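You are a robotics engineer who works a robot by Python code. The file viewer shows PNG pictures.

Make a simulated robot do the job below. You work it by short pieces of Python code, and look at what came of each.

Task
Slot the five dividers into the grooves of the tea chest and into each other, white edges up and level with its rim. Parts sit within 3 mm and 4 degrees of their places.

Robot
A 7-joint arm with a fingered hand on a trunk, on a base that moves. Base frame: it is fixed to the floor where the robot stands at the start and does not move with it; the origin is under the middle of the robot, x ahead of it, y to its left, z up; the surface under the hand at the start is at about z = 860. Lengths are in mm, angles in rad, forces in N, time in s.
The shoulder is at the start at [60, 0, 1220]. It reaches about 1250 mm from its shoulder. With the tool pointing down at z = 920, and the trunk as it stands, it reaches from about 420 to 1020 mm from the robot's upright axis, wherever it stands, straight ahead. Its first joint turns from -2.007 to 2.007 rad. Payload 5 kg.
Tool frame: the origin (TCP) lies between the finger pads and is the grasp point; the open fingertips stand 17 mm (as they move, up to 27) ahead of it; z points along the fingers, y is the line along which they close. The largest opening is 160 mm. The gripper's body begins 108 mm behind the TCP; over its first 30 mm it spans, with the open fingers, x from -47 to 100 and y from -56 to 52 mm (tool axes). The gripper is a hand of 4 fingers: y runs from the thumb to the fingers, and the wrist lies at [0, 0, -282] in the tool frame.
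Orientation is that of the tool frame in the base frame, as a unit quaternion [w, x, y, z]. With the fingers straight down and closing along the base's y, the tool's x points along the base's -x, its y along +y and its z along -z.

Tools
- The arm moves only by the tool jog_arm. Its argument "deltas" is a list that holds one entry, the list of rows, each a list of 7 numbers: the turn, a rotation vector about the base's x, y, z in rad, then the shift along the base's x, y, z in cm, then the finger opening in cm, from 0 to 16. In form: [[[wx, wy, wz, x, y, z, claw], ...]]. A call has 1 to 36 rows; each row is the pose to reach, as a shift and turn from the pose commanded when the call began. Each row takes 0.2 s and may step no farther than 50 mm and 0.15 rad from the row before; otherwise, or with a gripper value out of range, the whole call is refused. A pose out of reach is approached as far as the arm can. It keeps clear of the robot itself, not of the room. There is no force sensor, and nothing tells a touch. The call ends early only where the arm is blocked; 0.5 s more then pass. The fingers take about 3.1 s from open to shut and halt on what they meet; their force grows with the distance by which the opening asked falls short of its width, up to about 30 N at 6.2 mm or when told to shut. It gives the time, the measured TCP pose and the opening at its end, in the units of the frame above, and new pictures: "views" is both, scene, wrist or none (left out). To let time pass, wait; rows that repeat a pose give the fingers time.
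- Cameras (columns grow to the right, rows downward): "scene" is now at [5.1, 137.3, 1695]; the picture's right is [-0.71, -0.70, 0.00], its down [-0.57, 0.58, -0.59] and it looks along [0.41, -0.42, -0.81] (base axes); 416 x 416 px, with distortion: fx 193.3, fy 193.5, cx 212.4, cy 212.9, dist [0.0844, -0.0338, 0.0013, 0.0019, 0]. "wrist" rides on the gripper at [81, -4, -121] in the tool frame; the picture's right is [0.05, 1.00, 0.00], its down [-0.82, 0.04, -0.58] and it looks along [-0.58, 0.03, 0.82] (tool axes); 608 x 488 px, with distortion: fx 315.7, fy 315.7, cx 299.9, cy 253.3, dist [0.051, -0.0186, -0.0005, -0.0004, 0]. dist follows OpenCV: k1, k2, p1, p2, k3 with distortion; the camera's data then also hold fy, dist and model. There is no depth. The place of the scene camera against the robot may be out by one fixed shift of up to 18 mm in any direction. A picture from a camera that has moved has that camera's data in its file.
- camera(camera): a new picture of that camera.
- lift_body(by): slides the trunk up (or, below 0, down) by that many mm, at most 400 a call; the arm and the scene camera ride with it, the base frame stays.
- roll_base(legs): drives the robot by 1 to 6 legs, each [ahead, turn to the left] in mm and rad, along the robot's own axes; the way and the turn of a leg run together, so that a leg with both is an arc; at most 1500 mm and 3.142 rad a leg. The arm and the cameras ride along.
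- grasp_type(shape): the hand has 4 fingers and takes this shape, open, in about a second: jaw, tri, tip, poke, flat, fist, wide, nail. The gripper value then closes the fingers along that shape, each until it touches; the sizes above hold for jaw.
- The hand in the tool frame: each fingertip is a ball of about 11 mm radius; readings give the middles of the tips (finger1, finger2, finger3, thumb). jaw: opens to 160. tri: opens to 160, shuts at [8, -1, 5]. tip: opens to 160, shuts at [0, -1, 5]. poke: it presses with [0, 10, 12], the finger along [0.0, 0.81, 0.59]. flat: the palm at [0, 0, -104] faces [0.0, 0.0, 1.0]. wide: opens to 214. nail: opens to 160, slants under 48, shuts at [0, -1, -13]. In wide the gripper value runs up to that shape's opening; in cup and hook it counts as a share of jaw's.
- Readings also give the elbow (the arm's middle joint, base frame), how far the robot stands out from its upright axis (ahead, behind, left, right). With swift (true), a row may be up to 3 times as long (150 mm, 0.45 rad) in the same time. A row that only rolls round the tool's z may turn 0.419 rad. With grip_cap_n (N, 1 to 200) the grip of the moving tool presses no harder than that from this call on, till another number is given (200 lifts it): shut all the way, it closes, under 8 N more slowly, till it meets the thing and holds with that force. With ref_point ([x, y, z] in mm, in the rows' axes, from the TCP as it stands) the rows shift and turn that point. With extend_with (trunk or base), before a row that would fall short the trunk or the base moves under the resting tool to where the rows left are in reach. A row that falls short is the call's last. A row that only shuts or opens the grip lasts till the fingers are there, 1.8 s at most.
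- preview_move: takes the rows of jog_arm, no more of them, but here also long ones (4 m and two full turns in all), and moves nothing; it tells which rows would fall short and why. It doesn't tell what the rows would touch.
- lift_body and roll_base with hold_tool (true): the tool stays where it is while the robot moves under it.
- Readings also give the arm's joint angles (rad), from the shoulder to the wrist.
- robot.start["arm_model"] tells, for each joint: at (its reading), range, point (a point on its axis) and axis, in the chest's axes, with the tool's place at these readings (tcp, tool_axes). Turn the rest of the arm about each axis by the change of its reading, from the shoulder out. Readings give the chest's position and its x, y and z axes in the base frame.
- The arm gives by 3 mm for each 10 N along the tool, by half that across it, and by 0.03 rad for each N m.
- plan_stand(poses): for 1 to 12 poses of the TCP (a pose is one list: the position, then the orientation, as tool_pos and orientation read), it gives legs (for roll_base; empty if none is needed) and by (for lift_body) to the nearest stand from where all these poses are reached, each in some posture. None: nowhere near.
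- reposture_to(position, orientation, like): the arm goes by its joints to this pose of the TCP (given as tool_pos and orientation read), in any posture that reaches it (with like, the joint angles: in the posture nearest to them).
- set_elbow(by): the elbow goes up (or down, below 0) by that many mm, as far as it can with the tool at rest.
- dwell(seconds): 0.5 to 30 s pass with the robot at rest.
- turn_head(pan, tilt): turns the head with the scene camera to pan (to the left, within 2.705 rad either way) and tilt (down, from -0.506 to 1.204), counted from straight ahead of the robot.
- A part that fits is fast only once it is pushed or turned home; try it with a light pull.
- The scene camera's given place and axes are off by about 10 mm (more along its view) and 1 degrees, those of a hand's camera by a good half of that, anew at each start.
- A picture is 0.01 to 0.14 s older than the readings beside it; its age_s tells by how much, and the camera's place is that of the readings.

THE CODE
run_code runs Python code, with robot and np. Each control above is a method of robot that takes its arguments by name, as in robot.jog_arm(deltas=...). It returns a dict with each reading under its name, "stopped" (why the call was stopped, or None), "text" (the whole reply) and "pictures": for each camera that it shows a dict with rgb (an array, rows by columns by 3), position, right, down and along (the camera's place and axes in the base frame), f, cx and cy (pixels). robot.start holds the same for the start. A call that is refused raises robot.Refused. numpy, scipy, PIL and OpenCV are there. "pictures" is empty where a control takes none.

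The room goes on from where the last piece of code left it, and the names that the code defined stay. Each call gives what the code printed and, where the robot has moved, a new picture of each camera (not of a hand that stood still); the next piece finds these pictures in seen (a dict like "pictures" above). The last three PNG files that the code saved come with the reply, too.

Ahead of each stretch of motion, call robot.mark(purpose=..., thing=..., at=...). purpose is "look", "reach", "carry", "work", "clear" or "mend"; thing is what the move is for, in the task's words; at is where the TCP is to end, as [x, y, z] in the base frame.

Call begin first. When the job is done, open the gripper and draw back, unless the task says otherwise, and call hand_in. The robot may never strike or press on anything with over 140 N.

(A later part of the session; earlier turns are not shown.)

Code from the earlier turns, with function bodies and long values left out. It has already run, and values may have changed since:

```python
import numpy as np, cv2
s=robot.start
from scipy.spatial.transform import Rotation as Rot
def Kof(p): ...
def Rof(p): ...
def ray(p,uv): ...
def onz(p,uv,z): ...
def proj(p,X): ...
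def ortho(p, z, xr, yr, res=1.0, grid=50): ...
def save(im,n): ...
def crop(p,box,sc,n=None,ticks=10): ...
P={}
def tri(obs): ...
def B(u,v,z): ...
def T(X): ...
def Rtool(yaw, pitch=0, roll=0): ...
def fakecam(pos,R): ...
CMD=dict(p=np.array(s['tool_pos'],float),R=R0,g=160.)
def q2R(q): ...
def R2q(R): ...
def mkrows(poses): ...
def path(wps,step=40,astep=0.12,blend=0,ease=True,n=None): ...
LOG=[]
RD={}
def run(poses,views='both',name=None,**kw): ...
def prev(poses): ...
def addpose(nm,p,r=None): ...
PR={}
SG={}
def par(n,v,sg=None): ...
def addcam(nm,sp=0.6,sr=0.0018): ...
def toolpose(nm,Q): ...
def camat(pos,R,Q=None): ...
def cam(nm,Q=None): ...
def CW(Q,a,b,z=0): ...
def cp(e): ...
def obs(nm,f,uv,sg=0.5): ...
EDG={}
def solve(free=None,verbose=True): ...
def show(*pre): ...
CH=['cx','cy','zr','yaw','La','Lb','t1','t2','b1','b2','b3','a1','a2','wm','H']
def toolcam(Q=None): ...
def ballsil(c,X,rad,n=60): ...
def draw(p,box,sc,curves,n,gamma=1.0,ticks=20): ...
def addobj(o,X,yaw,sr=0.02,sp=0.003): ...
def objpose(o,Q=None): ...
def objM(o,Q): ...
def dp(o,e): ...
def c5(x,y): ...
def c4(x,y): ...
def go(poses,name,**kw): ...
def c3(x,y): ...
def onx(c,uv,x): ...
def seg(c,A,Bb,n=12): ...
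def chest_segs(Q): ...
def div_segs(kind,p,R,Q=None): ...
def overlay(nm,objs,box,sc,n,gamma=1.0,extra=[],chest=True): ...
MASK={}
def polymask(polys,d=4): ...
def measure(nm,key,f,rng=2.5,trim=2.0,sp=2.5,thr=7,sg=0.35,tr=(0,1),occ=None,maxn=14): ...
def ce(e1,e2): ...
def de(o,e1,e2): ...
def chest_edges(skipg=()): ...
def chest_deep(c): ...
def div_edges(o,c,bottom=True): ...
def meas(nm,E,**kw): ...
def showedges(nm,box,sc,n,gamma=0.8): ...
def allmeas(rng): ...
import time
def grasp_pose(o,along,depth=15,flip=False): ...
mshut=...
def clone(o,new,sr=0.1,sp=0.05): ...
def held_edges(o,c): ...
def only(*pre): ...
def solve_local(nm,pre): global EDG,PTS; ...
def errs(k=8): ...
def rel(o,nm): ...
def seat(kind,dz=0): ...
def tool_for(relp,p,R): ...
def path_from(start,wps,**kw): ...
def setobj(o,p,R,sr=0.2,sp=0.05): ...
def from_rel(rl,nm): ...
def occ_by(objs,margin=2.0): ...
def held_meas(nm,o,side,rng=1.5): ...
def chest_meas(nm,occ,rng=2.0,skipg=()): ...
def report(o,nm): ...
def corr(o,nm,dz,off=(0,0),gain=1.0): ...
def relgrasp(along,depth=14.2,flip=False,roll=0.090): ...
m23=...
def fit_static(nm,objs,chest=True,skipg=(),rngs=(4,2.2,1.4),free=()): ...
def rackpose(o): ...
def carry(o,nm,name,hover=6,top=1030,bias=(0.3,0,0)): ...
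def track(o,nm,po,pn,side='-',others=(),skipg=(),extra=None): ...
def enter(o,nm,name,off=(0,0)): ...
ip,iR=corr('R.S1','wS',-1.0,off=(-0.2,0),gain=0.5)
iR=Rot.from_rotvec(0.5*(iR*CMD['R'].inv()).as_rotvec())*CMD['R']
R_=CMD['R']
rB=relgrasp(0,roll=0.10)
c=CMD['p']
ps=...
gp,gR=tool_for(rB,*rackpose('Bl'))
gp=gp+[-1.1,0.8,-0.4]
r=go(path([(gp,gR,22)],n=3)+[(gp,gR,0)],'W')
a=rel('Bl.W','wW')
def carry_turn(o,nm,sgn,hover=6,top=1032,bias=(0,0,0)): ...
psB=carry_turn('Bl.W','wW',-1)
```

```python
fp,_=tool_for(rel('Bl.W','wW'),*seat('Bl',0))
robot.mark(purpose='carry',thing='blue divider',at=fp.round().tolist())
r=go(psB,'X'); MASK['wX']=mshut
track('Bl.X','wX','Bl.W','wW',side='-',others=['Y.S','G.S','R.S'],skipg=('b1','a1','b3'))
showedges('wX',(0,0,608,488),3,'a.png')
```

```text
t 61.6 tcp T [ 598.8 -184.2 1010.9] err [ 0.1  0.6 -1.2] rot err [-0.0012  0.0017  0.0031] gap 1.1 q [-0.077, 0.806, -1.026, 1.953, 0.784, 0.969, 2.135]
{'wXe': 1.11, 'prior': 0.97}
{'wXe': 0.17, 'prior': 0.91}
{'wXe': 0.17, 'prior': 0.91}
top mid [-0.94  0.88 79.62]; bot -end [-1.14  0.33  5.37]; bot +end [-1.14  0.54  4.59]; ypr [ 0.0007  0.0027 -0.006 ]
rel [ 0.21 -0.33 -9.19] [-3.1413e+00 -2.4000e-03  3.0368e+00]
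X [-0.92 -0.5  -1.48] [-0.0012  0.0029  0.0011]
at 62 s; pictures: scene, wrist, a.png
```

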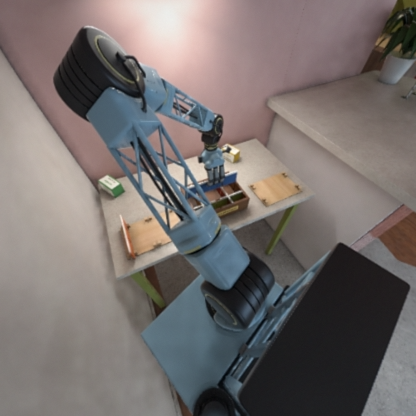

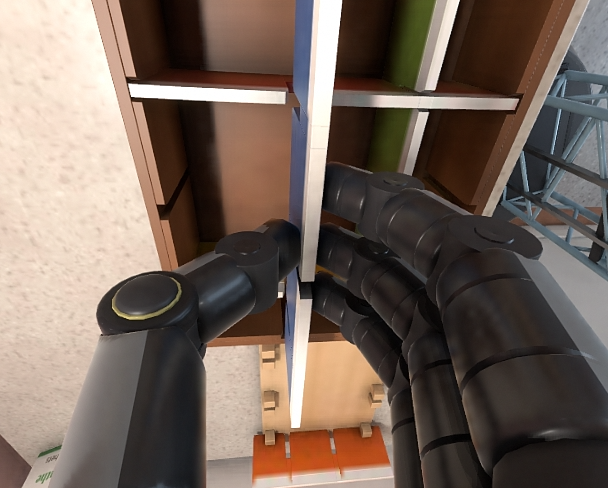

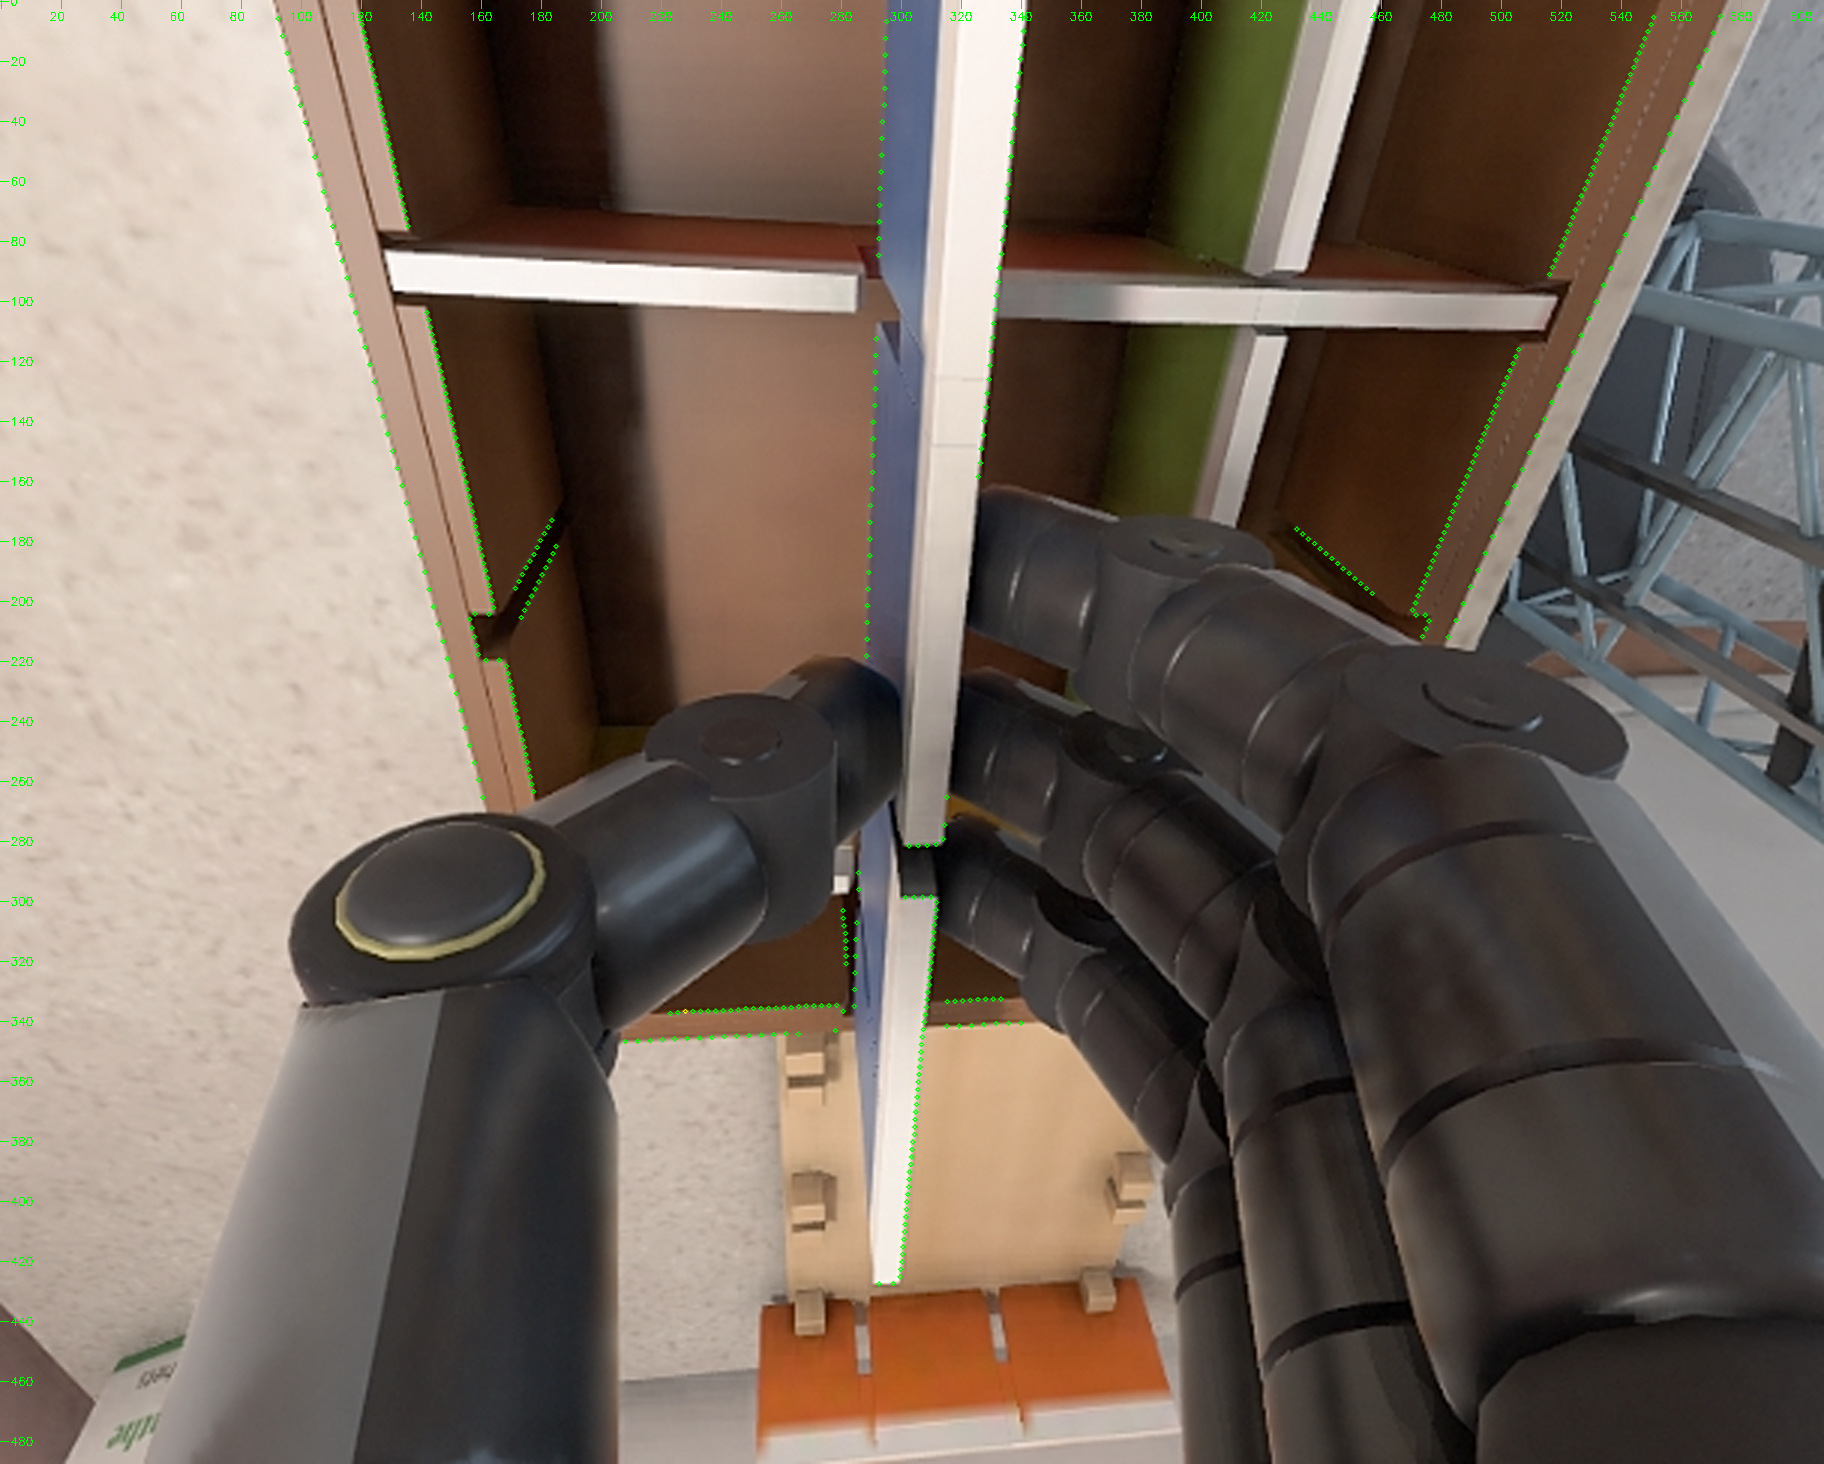

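```python
print('elbow',RD['X']['elbow'],T(RD['X']['elbow']).round(),RD['X']['stands out'])
# the side wall: corner line of the two walls and the wall's foot
cA=P['s0']
print('corner from w0/wC', [T(x).round() for x in onz(cam('w0'),[(360,345),(372,400),(384,486)],700)])
def horiz(p,uv):
    d=ray(p,uv); return T(p['position']),T(d)
for p,uv in [(cam('w0'),[(362,360),(384,486)]),(cA,[(95,185),(0,45)]),(cam('wC'),[(405,425),(416,470)])]:
    o,d=horiz(p,uv); print(o.round(),np.degrees(np.arctan2(d[:,1],d[:,0])).round(2))
print('wall foot',T(onz(cA,[(156,311),(178,400)],0)).round())
```

```text
elbow [437.4, -6.5, 1551.1] [ 415.  139. 1551.] [585.0, 310.0, 350.0, 483.0]
corner from w0/wC [array([1182.,  515.,  700.]), array([1420.,  689.,  700.]), array([2019., 1090.,  700.])]
[ 553.   65. 1307.] [35.32 34.95]
[ -41.  131. 1695.] [14.21 14.02]
[ 420.  172. 1140.] [20.7  20.54]
wall foot [[ 412.  400.    0.]
 [-124.  411.    0.]]
at 62 s; pictures: none, as the robot has not moved
```

```python
enter('Bl.X','wX','Y',off=(0,-0.2))
track('Bl.Y','wY','Bl.X','wX',side='-',others=['Y.S','G.S','R.S'],skipg=('b1','a1','b3'))
print(T(RD['Y']['elbow']).round())
showedges('wY',(0,0,608,488),2,'a.png')
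```

```text
t 63.2 tcp T [ 598.9 -184.6  983.3] err [-0.7 -0.2  1. ] rot err [-0.001   0.0033  0.0004] gap 1.1 q [-0.054, 0.848, -0.995, 1.953, 0.824, 0.949, 2.11]
{'wYe': 0.5, 'prior': 1.13}
{'wYe': 0.19, 'prior': 1.13}
{'wYe': 0.19, 'prior': 1.13}
top mid [-1.27  0.45 51.71]; bot -end [ -1.33   0.57 -22.83]; bot +end [ -1.33   0.64 -23.04]; ypr [0.0002 0.0008 0.0021]
rel [ 0.52 -0.33 -9.57] [-3.1403 -0.0036  3.0367]
Y [-1.4  -0.87  0.03] [0.0007 0.0032 0.0016]
[ 432.  137. 1532.]
at 63 s; pictures: scene, wrist, a.png
```

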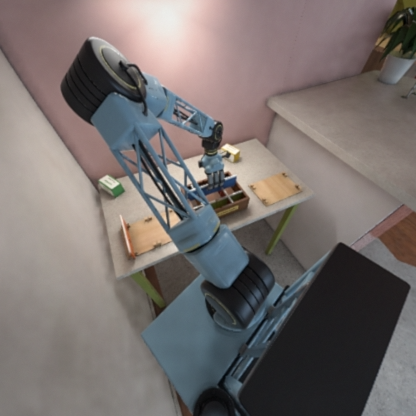

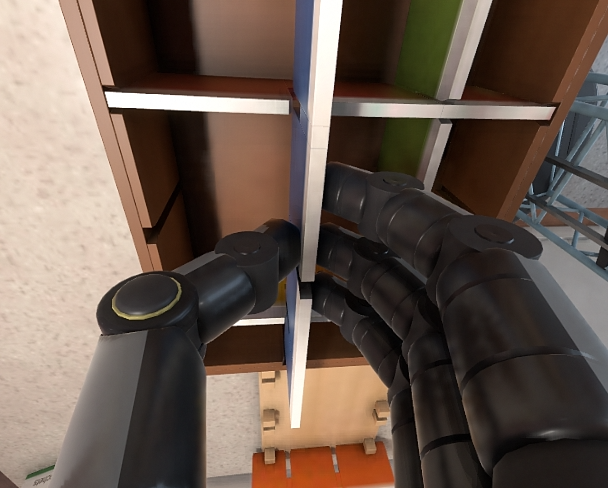

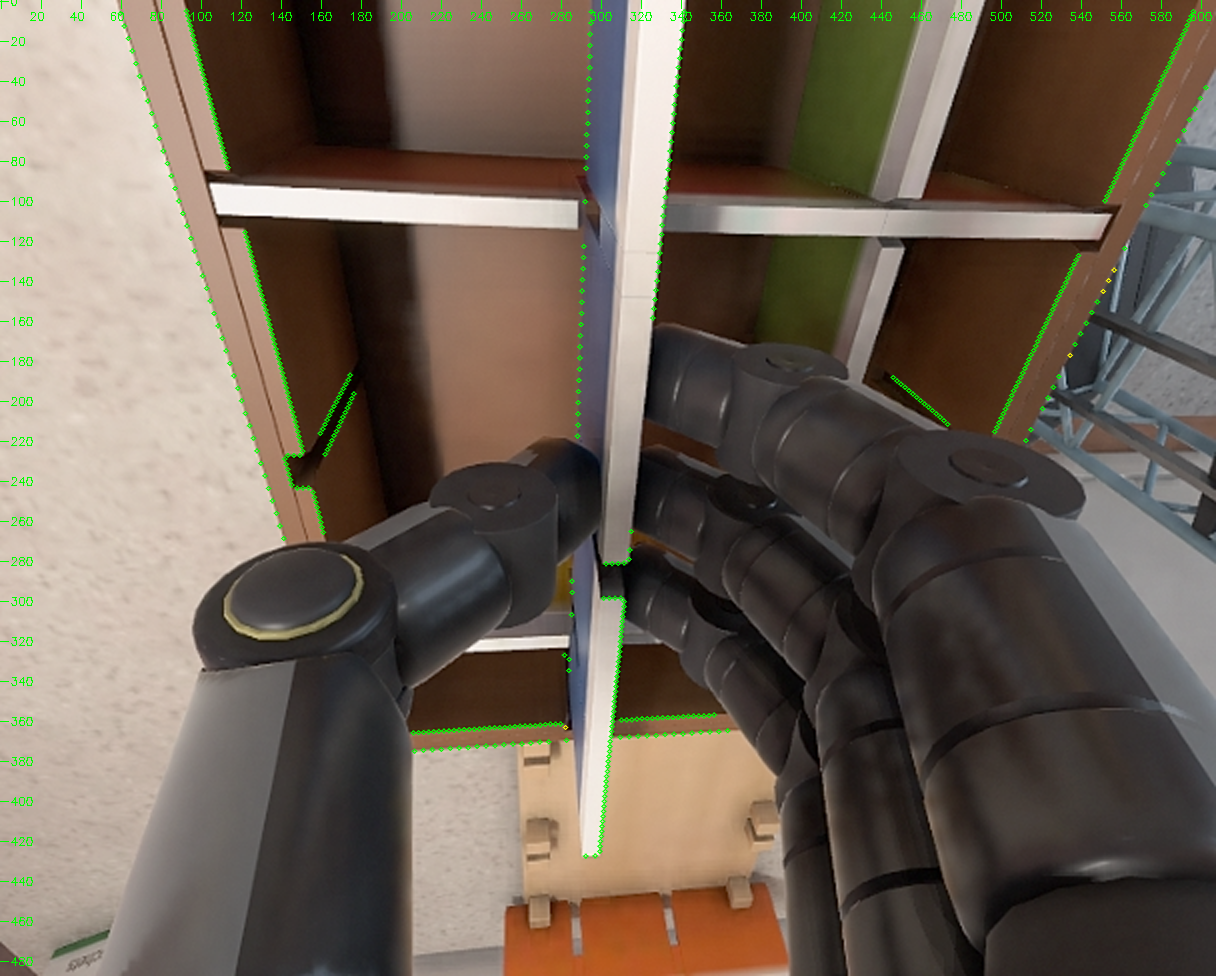

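```python
ip,iR=corr('Bl.Y','wY',-1.0,off=(-0.2,-0.1),gain=0.85)
mp,_=corr('Bl.Y','wY',44,off=(-0.2,-0.1),gain=0.85)
ps=[(mp,iR,0)]+path_from((mp,iR,0),[(ip,iR,0)],n=5)
r=go(ps,'Z'); MASK['wZ']=mshut
track('Bl.Z','wZ','Bl.X','wX',side='-',others=['Y.S','G.S','R.S'],skipg=('b1','a1','b3'))
print(T(RD['Z']['elbow']).round())
showedges('wZ',(0,0,608,488),2,'a.png')
```

```text
t 64.6 tcp T [ 601.4 -183.7  931.5] err [ 1.2 -0.8  1.9] rot err [-0.0011  0.0051  0.0004] gap 1.6 q [-0.009, 0.909, -0.922, 1.955, 0.89, 0.883, 2.073]
{'wZe': 0.2, 'prior': 0.86}
{'wZe': 0.18, 'prior': 0.97}
{'wZe': 0.18, 'prior': 0.98}
top mid [-0.48 -0.5   1.12]; bot -end [ -0.73  -0.53 -73.05]; bot +end [ -0.73  -0.24 -74.  ]; ypr [0.001  0.0034 0.0015]
rel [  0.85  -0.18 -10.34] [-3.1407 -0.0064  3.0356]
Z [-0.77 -0.85  1.37] [0.0009 0.0054 0.0018]
[ 456.  126. 1502.]
at 65 s; pictures: scene, wrist, a.png
```

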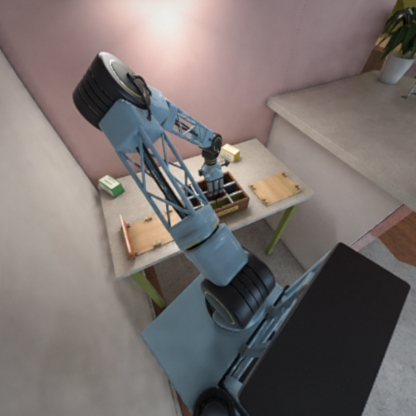

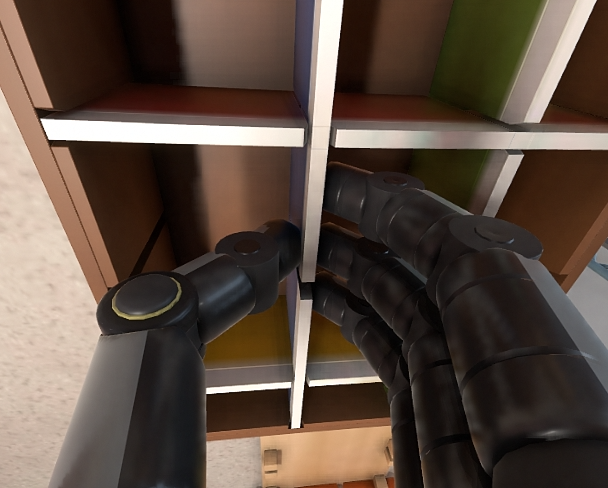

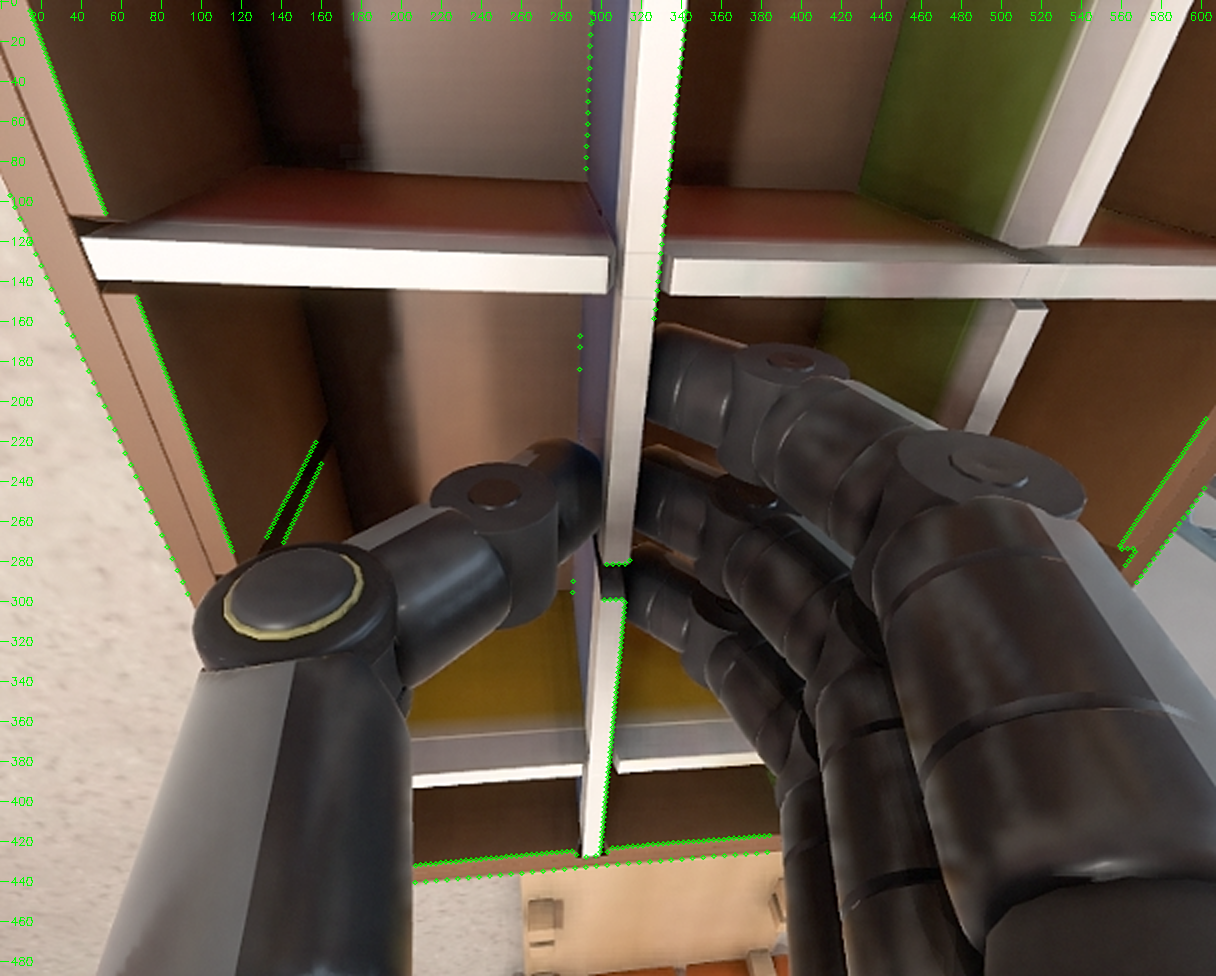

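```python
AM=s['arm_model']; q0=np.array(AM['at']); AP=np.array(AM['point']); AX=np.array(AM['axis']); AX/=np.linalg.norm(AX,axis=1,keepdims=True)
CHP=np.array([-1,-1,1220.])
def fk(q):
    R=np.eye(3); t=np.zeros(3); pts=[]; axs=[]
    for i in range(7):
        p=R@AP[i]+t; a=R@AX[i]; pts.append(p); axs.append(a)
        M=Rot.from_rotvec(a*(q[i]-q0[i])).as_matrix(); R=M@R; t=M@(t-p)+p
    return R@np.array(AM['tcp'])+t+CHP, Rot.from_matrix(R@np.array(AM['tool_axes']).T), np.array(pts)+CHP, np.array(axs)
def ikpath(q,poses,wr=300.):
    q=np.array(q,float); out=[]
    for p,R,g in poses:
        for it in range(12):
            tp,tR,pts,axs=fk(q); e=np.r_[p-tp,wr*(R*tR.inv()).as_rotvec()]
            J=np.r_[np.cross(axs,tp-pts).T,wr*axs.T]
            q=q+(0.4 if it<8 else 1)*np.linalg.pinv(J)@e
        out.append(q.copy())
    return np.array(out)
qq=ikpath(RD['W']['joint angles'],psB); print('predicted',qq[-1].round(2),'real',RD['X']['joint angles'], fk(RD['X']['joint angles'])[2][3].round(),RD['X']['elbow'])
c=CMD['p']; R_=CMD['R']; st=(c+[0,0,42],R_,24)
for flip in(False,True):
    rO=relgrasp(0,roll=0.10,flip=flip); gp,gR=tool_for(rO,*rackpose('O'))
    ang=(np.pi/2 if not flip else 1.5*np.pi); k=3 if flip else 1
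    wps=[(st[0]+(gp+[0,0,64]-st[0])*i/k,Rot.from_euler('z',ang*i/k)*R_,30) for i in range(1,k)]+[(gp+[0,0,64],gR,36),(gp,gR,24)]
    ps=path_from(st,wps,step=40,astep=0.14)
    qq=ikpath(RD['Z']['joint angles'],[st]+ps)
    print('flip',flip,len(ps),'q',qq[-1].round(2),'elbow T',T(fk(qq[-1])[2][3]).round(),'max v',max(T(fk(q)[2][3])[1] for q in qq).round(),'wrist',T(fk(qq[-1])[2][5]).round())
```

```text
predicted [-0.08  0.81 -1.03  1.95  0.79  0.97  2.13] real [-0.077, 0.806, -1.026, 1.953, 0.784, 0.969, 2.135] [ 436.   -9. 1550.] [437.4, -6.5, 1551.1]
flip False 15 q [-0.72  0.71 -0.63  2.07  0.57  0.59  1.61] elbow T [ 252.  313. 1575.] max v 313.0 wrist [ 539.  312. 1212.]
flip True 37 q [ 0.12  0.6   0.28  2.14 -0.18  0.39 -0.95] elbow T [ 361.  100. 1609.] max v 155.0 wrist [ 539.  259. 1212.]
at 65 s; pictures: none, as the robot has not moved
```

```python
rO=relgrasp(PR['a2']-15,depth=10.5,roll=0.06,flip=False); gp,gR=tool_for(rO,*rackpose('O')); print(T(gp),gR.as_euler('ZYX'))
pre=gp+gR.apply([25,0,0])+[0,0,85]
up=c+[0,0,85]
qs=ikpath(RD['Z']['joint angles'],[(c+[0,0,42],R_,24),(up,R_,24)])[-1]
qt=ikpath([-0.15,0.55,-0.12,2.1,0.2,0.5,2.0],[(pre,gR,30)]*2)[-1]; print(qs.round(2),qt.round(2))
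for t in np.linspace(0,1,11):
    p,R,pts,_=fk(qs+(qt-qs)*t); print(T(p).round(),'tilt',np.degrees(np.arccos(-R.apply([0,0,1])[2])).round(1),'elbow',T(pts[3]).round(),'wrist',T(pts[5]).round())
qq=ikpath(qt,path_from((pre,gR,30),[(gp,gR,0)]));print('at grasp',qq[-1].round(2),T(fk(qq[-1])[2][3]).round(),T(fk(qq[-1])[2][5]).round())
```

```text
[531.5950471  283.80076667 935.30493431] [-0.33824504  0.          3.08159265]
[-0.08  0.81 -1.03  1.95  0.78  0.99  2.14] [-0.31  0.48 -0.17  2.03  0.04  0.67  2.04]
[ 600. -183. 1015.] tilt 5.9 elbow [ 415.  138. 1549.] wrist [ 629. -185. 1295.]
[ 602. -140. 1003.] tilt 7.8 elbow [ 403.  144. 1559.] wrist [ 641. -141. 1283.]
[604. -95. 995.] tilt 9.2 elbow [ 391.  150. 1569.] wrist [ 649.  -95. 1273.]
[604. -51. 990.] tilt 10.1 elbow [ 378.  155. 1579.] wrist [ 654.  -47. 1267.]
[603.  -5. 987.] tilt 10.5 elbow [ 364.  160. 1589.] wrist [ 654.    3. 1264.]
[601.  41. 986.] tilt 10.4 elbow [ 350.  165. 1598.] wrist [ 650.   54. 1264.]
[597.  88. 988.] tilt 9.7 elbow [ 336.  168. 1608.] wrist [ 641.  106. 1266.]
[591. 136. 993.] tilt 8.6 elbow [ 320.  171. 1617.] wrist [ 627.  157. 1271.]
[ 583.  184. 1000.] tilt 7.0 elbow [ 305.  173. 1627.] wrist [ 609.  207. 1279.]
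[ 571.  234. 1009.] tilt 5.1 elbow [ 289.  174. 1635.] wrist [ 585.  255. 1289.]
[ 557.  284. 1020.] tilt 3.4 elbow [ 272.  175. 1644.] wrist [ 557.  301. 1302.]
at grasp [-0.32  0.59 -0.15  2.1   0.06  0.48  2.05] [ 308.  205. 1611.] [ 532.  301. 1217.]
at 65 s; pictures: none, as the robot has not moved
```

```python
robot.mark(purpose='clear',thing='blue divider',at=up.round().tolist())
r=go([(c,R_,20),(c+[0,0,14],R_,20),(c+[0,0,42],R_,26),(c+[0,0,72],R_,34),(up,R_,36)],'a'); MASK['wa']=MASK['wP']
robot.mark(purpose='reach',thing='orange divider',at=gp.round().tolist())
r=robot.reposture_to(position=[float(x) for x in pre],orientation=R2q(gR),like=[float(x) for x in qt]); print(r['text'])
pw=robot.camera(camera='wrist')['pictures']['wrist']
P['wb']=pw; RD['b']=r; addpose('wb',pw,r); addcam('wb'); MASK['wb']=MASK['wP']
CMD.update(p=pre.copy(),R=gR,g=36); LOG.append(('b',(pre.copy(),gR,36),r))
print(T(r['elbow']).round())
overlay('wb',['O'],(0,0,608,488),2,'b.png',0.8); 
setobj('Bl.S',*seat('Bl',0),0.005,0.002)
overlay('wa',['Y.S','G.S','R.S','Bl.S'],(0,0,608,488),2,'a.png',0.8)
```

```text
t 67.1 tcp T [ 598.3 -182.8 1014.5] err [-1.4  1.  -0.1] rot err [-0.0027  0.004   0.0004] gap 35.2 q [-0.084, 0.81, -1.037, 1.95, 0.78, 0.986, 2.136]
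clock: 70.3
tool_pos: [619.5, 82.8, 1020.6]
orientation: [0.027, 0.985, -0.168, -0.006]
finger_gap: 35.9
shape: jaw
fingertips: [[30.1, 27.9, 6.7], [-0.2, 27.9, 6.9], [-30.9, 28.1, 6.0], [-0.4, -30.5, 3.7]]
joint angles: [-0.309, 0.473, -0.166, 2.035, 0.04, 0.668, 2.037]
elbow: [315.1, 71.7, 1645.4]
trunk travel left (down, up): [-575.0, 415.0]
robot x, y, heading: [0.3, 3.2, 0.001]
stands out: [728.0, 310.0, 350.0, 350.0]
chest position: [0.5, -0.5, 1219.6]
chest axes: [[1.0, 0.0, -0.0001], [0.0, 1.0, 0.0], [0.0001, 0.0, 1.0]]
head pan, tilt: [-0.792, 0.942]
[ 273.  172. 1645.]
at 70 s; pictures: scene, wrist, b.png, a.png
```

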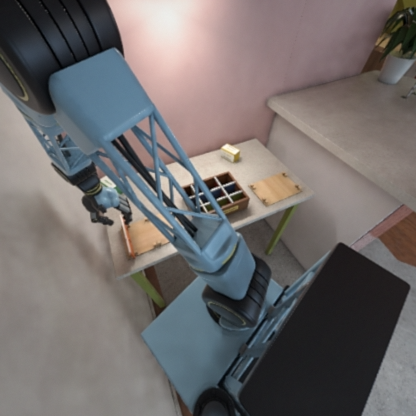

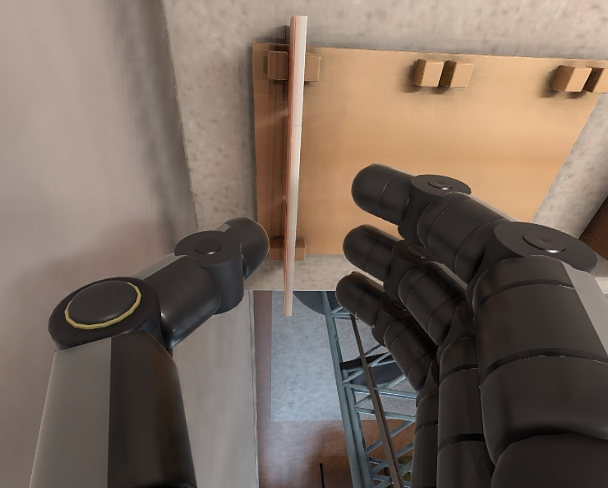

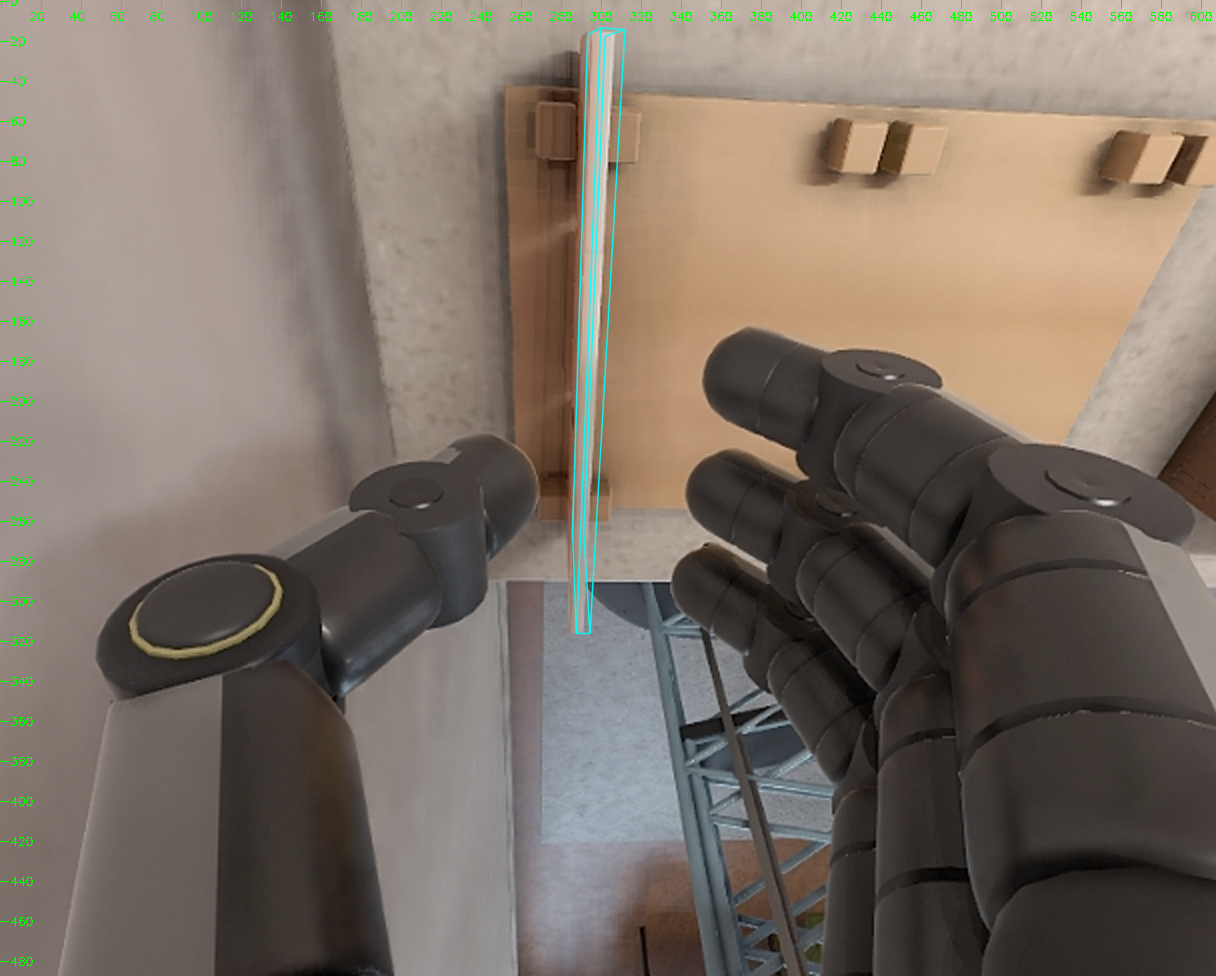

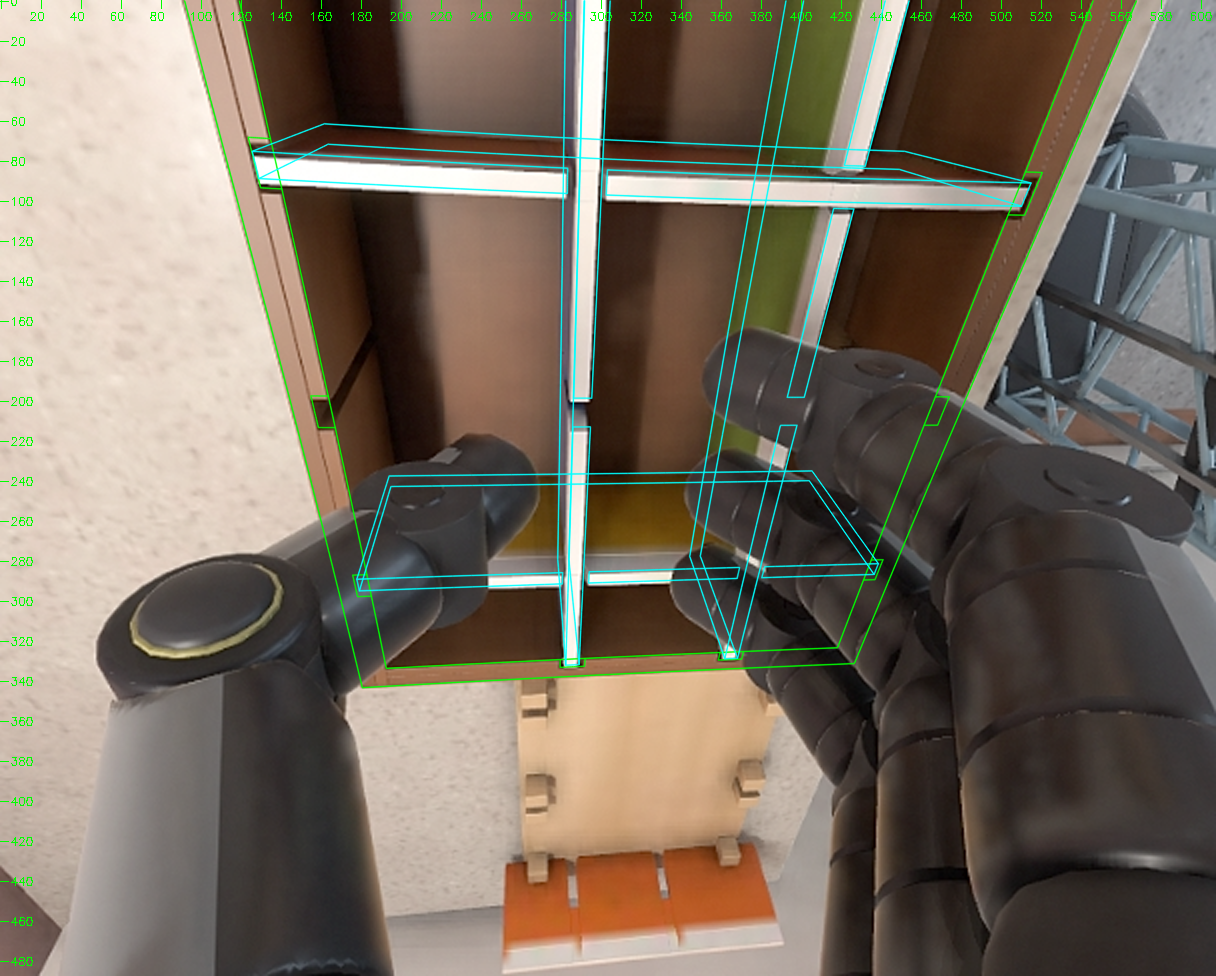

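```python
def seatobj(o,dz=0):
    setobj(o,*seat(o.split('.')[0],dz),0.005,0.003)
    for k in 'xy': SG[o+'_'+k]=(PR[o+'_'+k],1.0)
    SG[o+'_yaw']=(PR[o+'_yaw'],0.004); SG[o+'_z']=(PR[o+'_z'],3)
for o in('Y.S','G.S','R.S','Bl.S'): seatobj(o)
# drop old edge data of seated dividers (they shift within their play as others go in)
for k in list(EDG):
    if k[1].split(' ')[0] in('Y.S','G.S','R.S','Bl.S'): del EDG[k]
fit_static('wa',['Y.S','G.S','R.S','Bl.S'],free=['Y.S','G.S','R.S','Bl.S'],skipg=('b1','a1','b3','a2'),rngs=(3,2,1.3))
for o in('Y.S','G.S','R.S','Bl.S'): report(o,'wa')
crop(P['wb'],(270,5,330,140),8,'a.png');crop(P['wb'],(265,240,325,330),10,'b.png')
overlay('wa',['O'],(230,400,420,488),8,'c.png',1.0)
```

```text
{'wae': 0.94, 'prior': 0.55}
{'wae': 0.18, 'prior': 0.55}
{'wae': 0.16, 'prior': 0.58}
top mid [-0.13 -0.07  0.15]; bot -end [ -0.12  -0.08 -74.51]; bot +end [-1.200e-01 -3.000e-02 -7.448e+01]; ypr [ 0.0002 -0.0001  0.0003]
top mid [-0.51 -0.12  0.48]; bot -end [ -0.51  -0.1  -74.17]; bot +end [ -0.51  -0.08 -74.17]; ypr [ 0.0001 -0.      0.0004]
top mid [ 0.63  0.45 -0.32]; bot -end [  0.46   0.26 -74.73]; bot +end [  0.46   0.62 -75.21]; ypr [ 0.0017  0.0022 -0.0001]
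top mid [-0.   -0.35  0.93]; bot -end [-1.00e-02 -3.70e-01 -7.37e+01]; bot +end [-1.000e-02 -3.200e-01 -7.373e+01]; ypr [0.0002 0.0001 0.    ]
at 70 s; pictures: a.png, b.png, c.png
```

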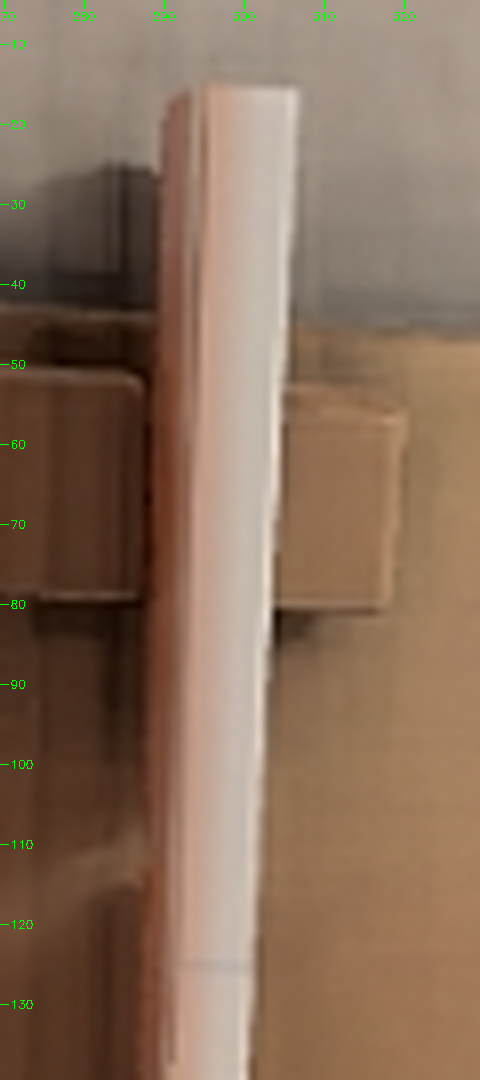

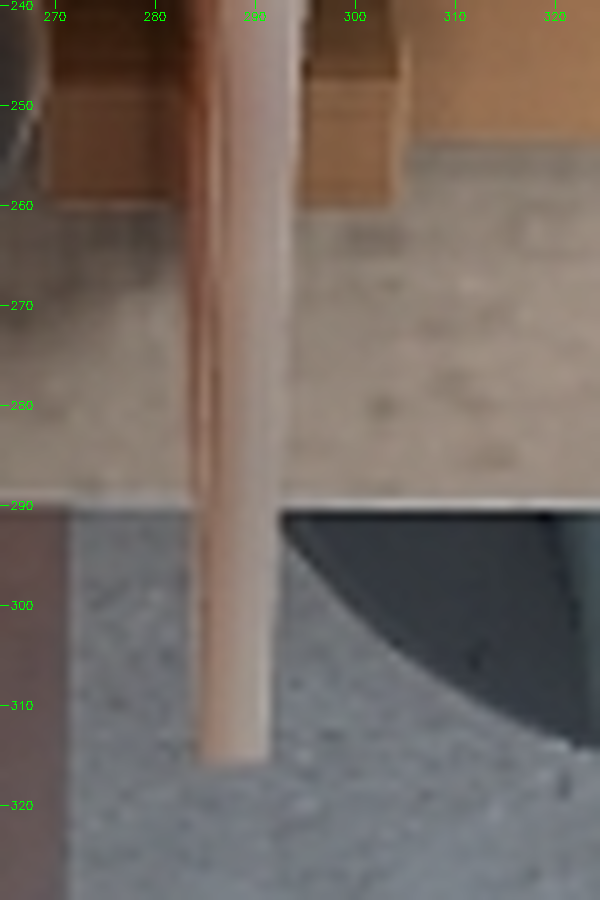

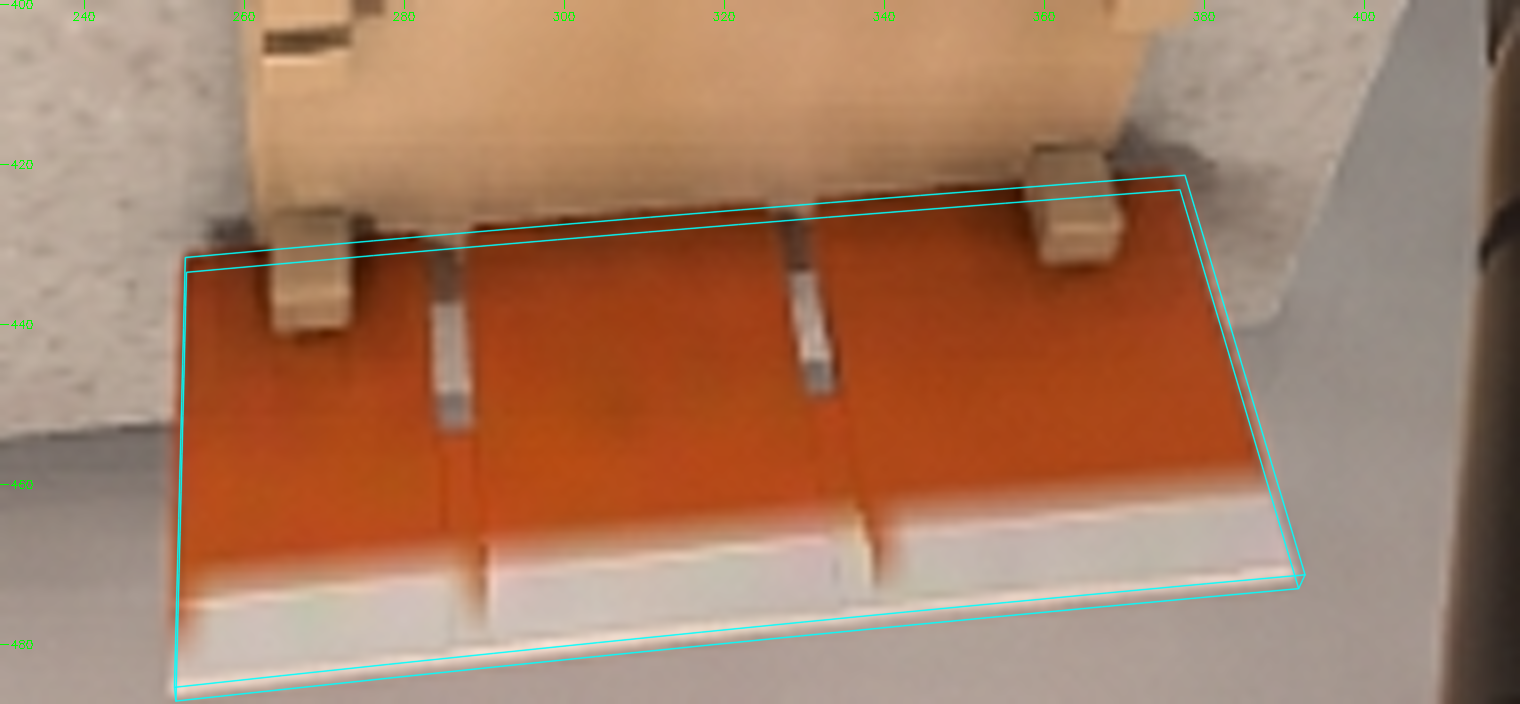

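```python
for e,uv in [('-Ls,-t/2,0',(295.0,14.9)),('-Ls,t/2,0',(306.8,15.5)),('Ls,t/2,0',(291.4,315.7)),('Ls,-t/2,0',(284.7,315.9))]:
    f=dp('O',e); print(e,proj(cam('wb'),f(PR)).round(1),uv)
    obs('wb',f,uv,0.6)
solve_local('wb',('wb_',))
for rng in(2.5,1.5):
    meas('wb',{k:f for k,f in held_edges('O',cam('wb')).items() if k!='O t0-'},rng=rng); measure('wb','O bot',de('O','-Ls+5,-t/2,-h','Ls-5,-t/2,-h'),rng=rng); solve_local('wb',('wb_',))
meas('wa',div_edges('O',cam('wa')),rng=2)
t0=time.time(); solve(verbose=False); print(time.time()-t0)
show(*CH,'wg'); show('he_'); show('Ls','Ll','h','t','ws'); errs(8); show('O_'); show('wb_'); print(T(objpose('O')[0]))
for o in('Y.S','G.S','R.S','Bl.S'): report(o,'wa')
for o,nm in(('Y.G','wG'),('G.L','wL'),('R.R','wR'),('Bl.X','wX')): a=rel(o,nm); print(o,a[0].round(2),a[1].as_euler('ZYX').round(4))
print('table edge',T(onz(cam('wb'),[(165,40),(195,215)],856)).round(),'wall foot',T(onz(cam('wb'),[(255,320),(257,470)],0)).round())
showedges('wb',(200,0,420,340),4,'a.png')
```

```text
-Ls,-t/2,0 [[299.8  13.5]] (295.0, 14.9)
-Ls,t/2,0 [[312.   14.3]] (306.8, 15.5)
Ls,t/2,0 [[294.5 316.2]] (291.4, 315.7)
Ls,-t/2,0 [[287.7 316.2]] (284.7, 315.9)
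{'wb': 0.42, 'prior': 1.71}
{'wb': 0.23, 'wbe': 0.23, 'prior': 1.98}
{'wb': 0.24, 'wbe': 0.21, 'prior': 1.97}
132.19546508789062
cx=483.9±0.16, cy=-365.38±0.16, zr=939.75±0.7, yaw=-0.3481±0.0007, La=114.72±0.09, Lb=149.66±0.12, t1=6.5088±0.0228, t2=5.212±0.0202, b1=89.88±0.1, b2=14.94±0.06, b3=-54.97±0.08, a1=-51.89±0.06, a2=22.12±0.05, wm=11.19±0.04, H=84.26±1.58, wg=7.27±0.03
he_tx=4.0±0.17, he_rx=0.0006±0.0005, he_ty=-3.2±0.19, he_ry=0.0024±0.0005, he_tz=1.13±0.7, he_rz=0.0005±0.0008
Ls=106.98±0.13, Ll=141.91±0.26, h=74.73±0.1, t=6.076±0.025, ws=10.8965±0.0263
U [0.16 0.48 0.49] [ 0.0026 -0.0037  0.0004]
V [ 0.75 -0.88  0.27] [-0.002  -0.     -0.0012]
W [ 0.52 -0.81  1.23] [-0.0038 -0.0029  0.0002]
X [-0.04  0.39 -1.21] [-0.0021  0.003   0.0015]
Y [-0.52  0.02  0.27] [-0.0002  0.0033  0.002 ]
Z [0.1  0.04 1.57] [-0.0001  0.0055  0.0021]
a [-1.59  1.16 -0.31] [-0.0004  0.0035  0.003 ]
b [-0.81  0.2  -0.11] [0.0036 0.0005 0.0009]
O_x=603.02±0.35, O_y=91.72±0.38, O_z=940.42±0.76, O_yaw=2.8024±0.0015, O_roll=-0.0022±0.0016, O_pit=-0.0009±0.0016
wb_tx=-0.27±0.41, wb_rx=0.0004±0.0016, wb_ty=-0.28±0.43, wb_ry=0.0001±0.0017, wb_tz=0.17±0.41, wb_rz=0.0005±0.0014
[538.32092725 286.81241879 940.41958918]
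top mid [-0.11 -0.85  0.95]; bot -end [ -0.09  -0.84 -73.81]; bot +end [ -0.09  -0.83 -73.75]; ypr [ 0.     -0.0003  0.0002]
top mid [-0.79 -0.47  1.28]; bot -end [ -0.76  -0.56 -73.5 ]; bot +end [ -0.76  -0.33 -73.4 ]; ypr [ 0.0008 -0.0003  0.0003]
top mid [0.64 0.2  0.19]; bot -end [  0.58  -0.08 -74.46]; bot +end [  0.58   0.45 -74.62]; ypr [ 0.0025  0.0008 -0.0002]
top mid [-0.26 -0.32  1.19]; bot -end [ -0.3   -0.49 -73.48]; bot +end [ -0.3   -0.14 -73.61]; ypr [0.0012 0.0005 0.    ]
Y.G [ 4.96  0.36 -8.8 ] [-3.1402  0.0098  3.0509]
G.L [-0.21  1.69 -9.33] [-7.000e-04  1.000e-04 -3.026e+00]
R.R [ 6.45  1.   -9.31] [ 3.133  -0.0052  3.0351]
Bl.X [ 0.48  0.55 -8.37] [-3.1414e+00 -1.0000e-03  3.0367e+00]
table edge [[627. 379. 856.]
 [486. 378. 856.]] wall foot [[ -588.   402.     0.]
 [-2346.   431.     0.]]
at 70 s; pictures: a.png
```

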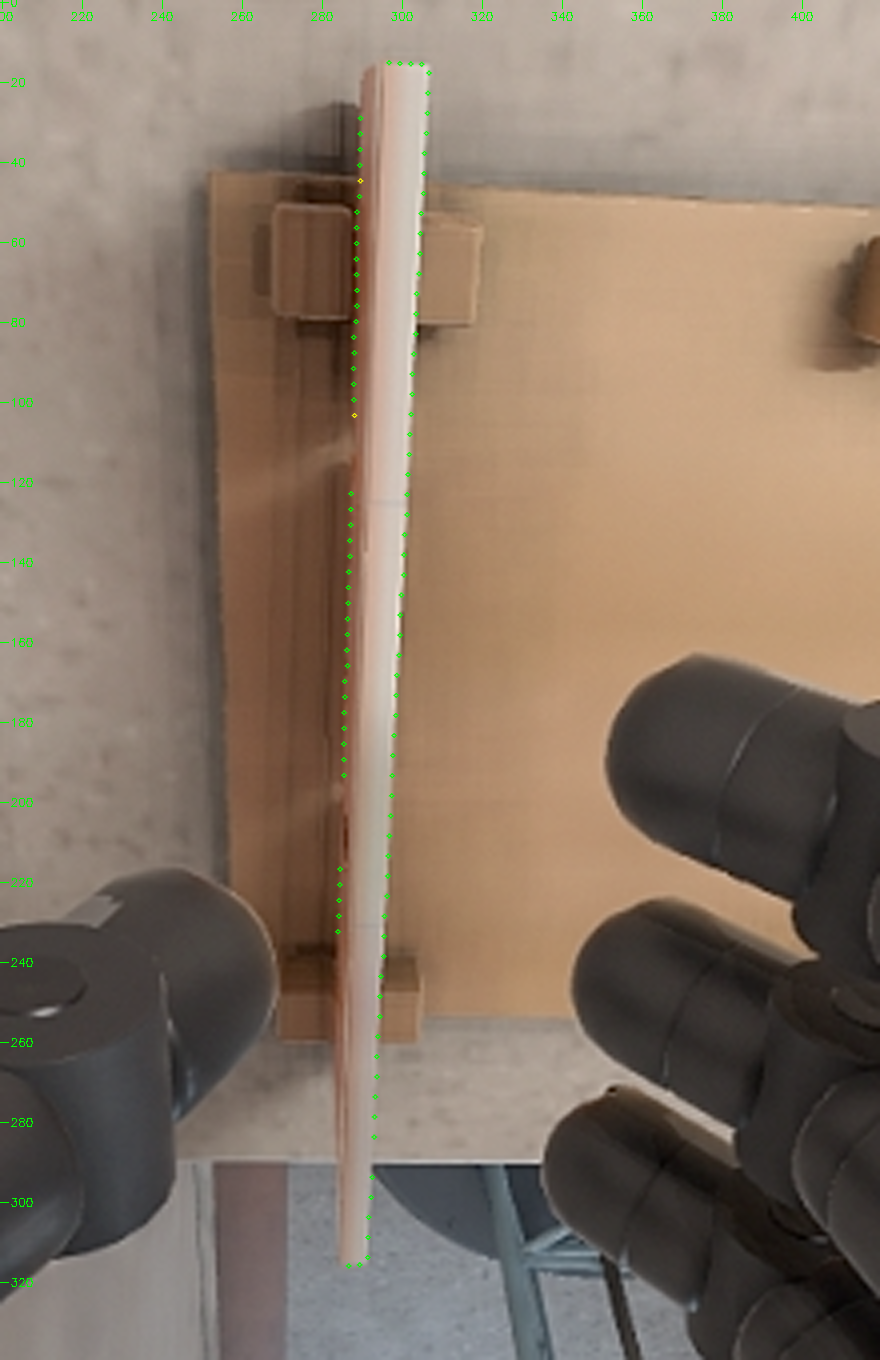

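```python
def relgrasp(along,depth=14.2,flip=False,roll=0.090):
    R=Rot.from_euler('ZYX',[np.pi,0,np.pi-roll])
    if flip: R=R*Rot.from_euler('z',np.pi)
    return np.array([0,-1.0,5.0])-R.apply([along,0,-depth]),R
def rackpose(o):
    p,R=objpose(o); return np.r_[p[:2],940.3],Rot.from_euler('z',PR[o+'_yaw'])
rO=relgrasp(PR['a2']-15,depth=10.8,roll=0.075); gp,gR=tool_for(rO,*rackpose('O')); gp=gp+[0.4,0,-0.5]
print(T(gp))
ps=path([(gp+[0,0,30],gR,30),(gp,gR,22)],step=26,blend=0.8)+[(gp,gR,0)]
r=go(ps,'c'); MASK['wc']=mshut; print(r['fingertips'],T(r['elbow']).round())
setobj('O.c',*objpose('O'),0.1,0.002)
for k in 'xy': SG['O.c_'+k]=(PR['O.c_'+k],0.7)
SG['O.c_z']=(940.4,0.4)
for rng in(4,2,1.3):
    held_meas('wc','O.c','-',rng)
    solve_local('wc',('O.c_','wc_'))
a=rel('O.c','wc'); print(a[0].round(2),a[1].as_euler('ZYX').round(4),rO[0],rO[1].as_euler('ZYX')); errs(1); show('O.c_')
showedges('wc',(0,0,608,488),3,'a.png')
```

```text
[531.57747224 286.32675674 934.0608738 ]
t 73.1 tcp T [531.8 286.2 933.8] err [ 0.2 -0.2 -0.3] rot err [ 0.0018 -0.0009  0.0013] gap 1.9 q [-0.34, 0.595, -0.162, 2.101, 0.061, 0.489, 2.059]
[[29.5, 11.8, 5.4], [0.1, 10.6, 5.5], [-29.8, 11.6, 5.5], [0.6, -12.9, 4.0]] [ 305.  212. 1609.]
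{'wce': 0.5, 'prior': 0.45}
{'wce': 0.37, 'prior': 0.45}
{'wce': 0.22, 'prior': 0.46}
[ 7.5   0.89 -6.62] [3.1368e+00 1.1000e-03 3.0447e+00] [ 7.12039429 -0.19075916 -5.76963924] [3.14159265 0.         3.06659265]
c [-0.67  0.32 -0.28] [ 0.0009 -0.0009  0.0019]
O.c_x=602.77±0.63, O.c_y=90.96±0.55, O.c_z=940.45±0.37, O.c_yaw=2.809±0.0022, O.c_pit=-0.0009±0.0019, O.c_roll=-0.023±0.0024
at 73 s; pictures: scene, wrist, a.png
```

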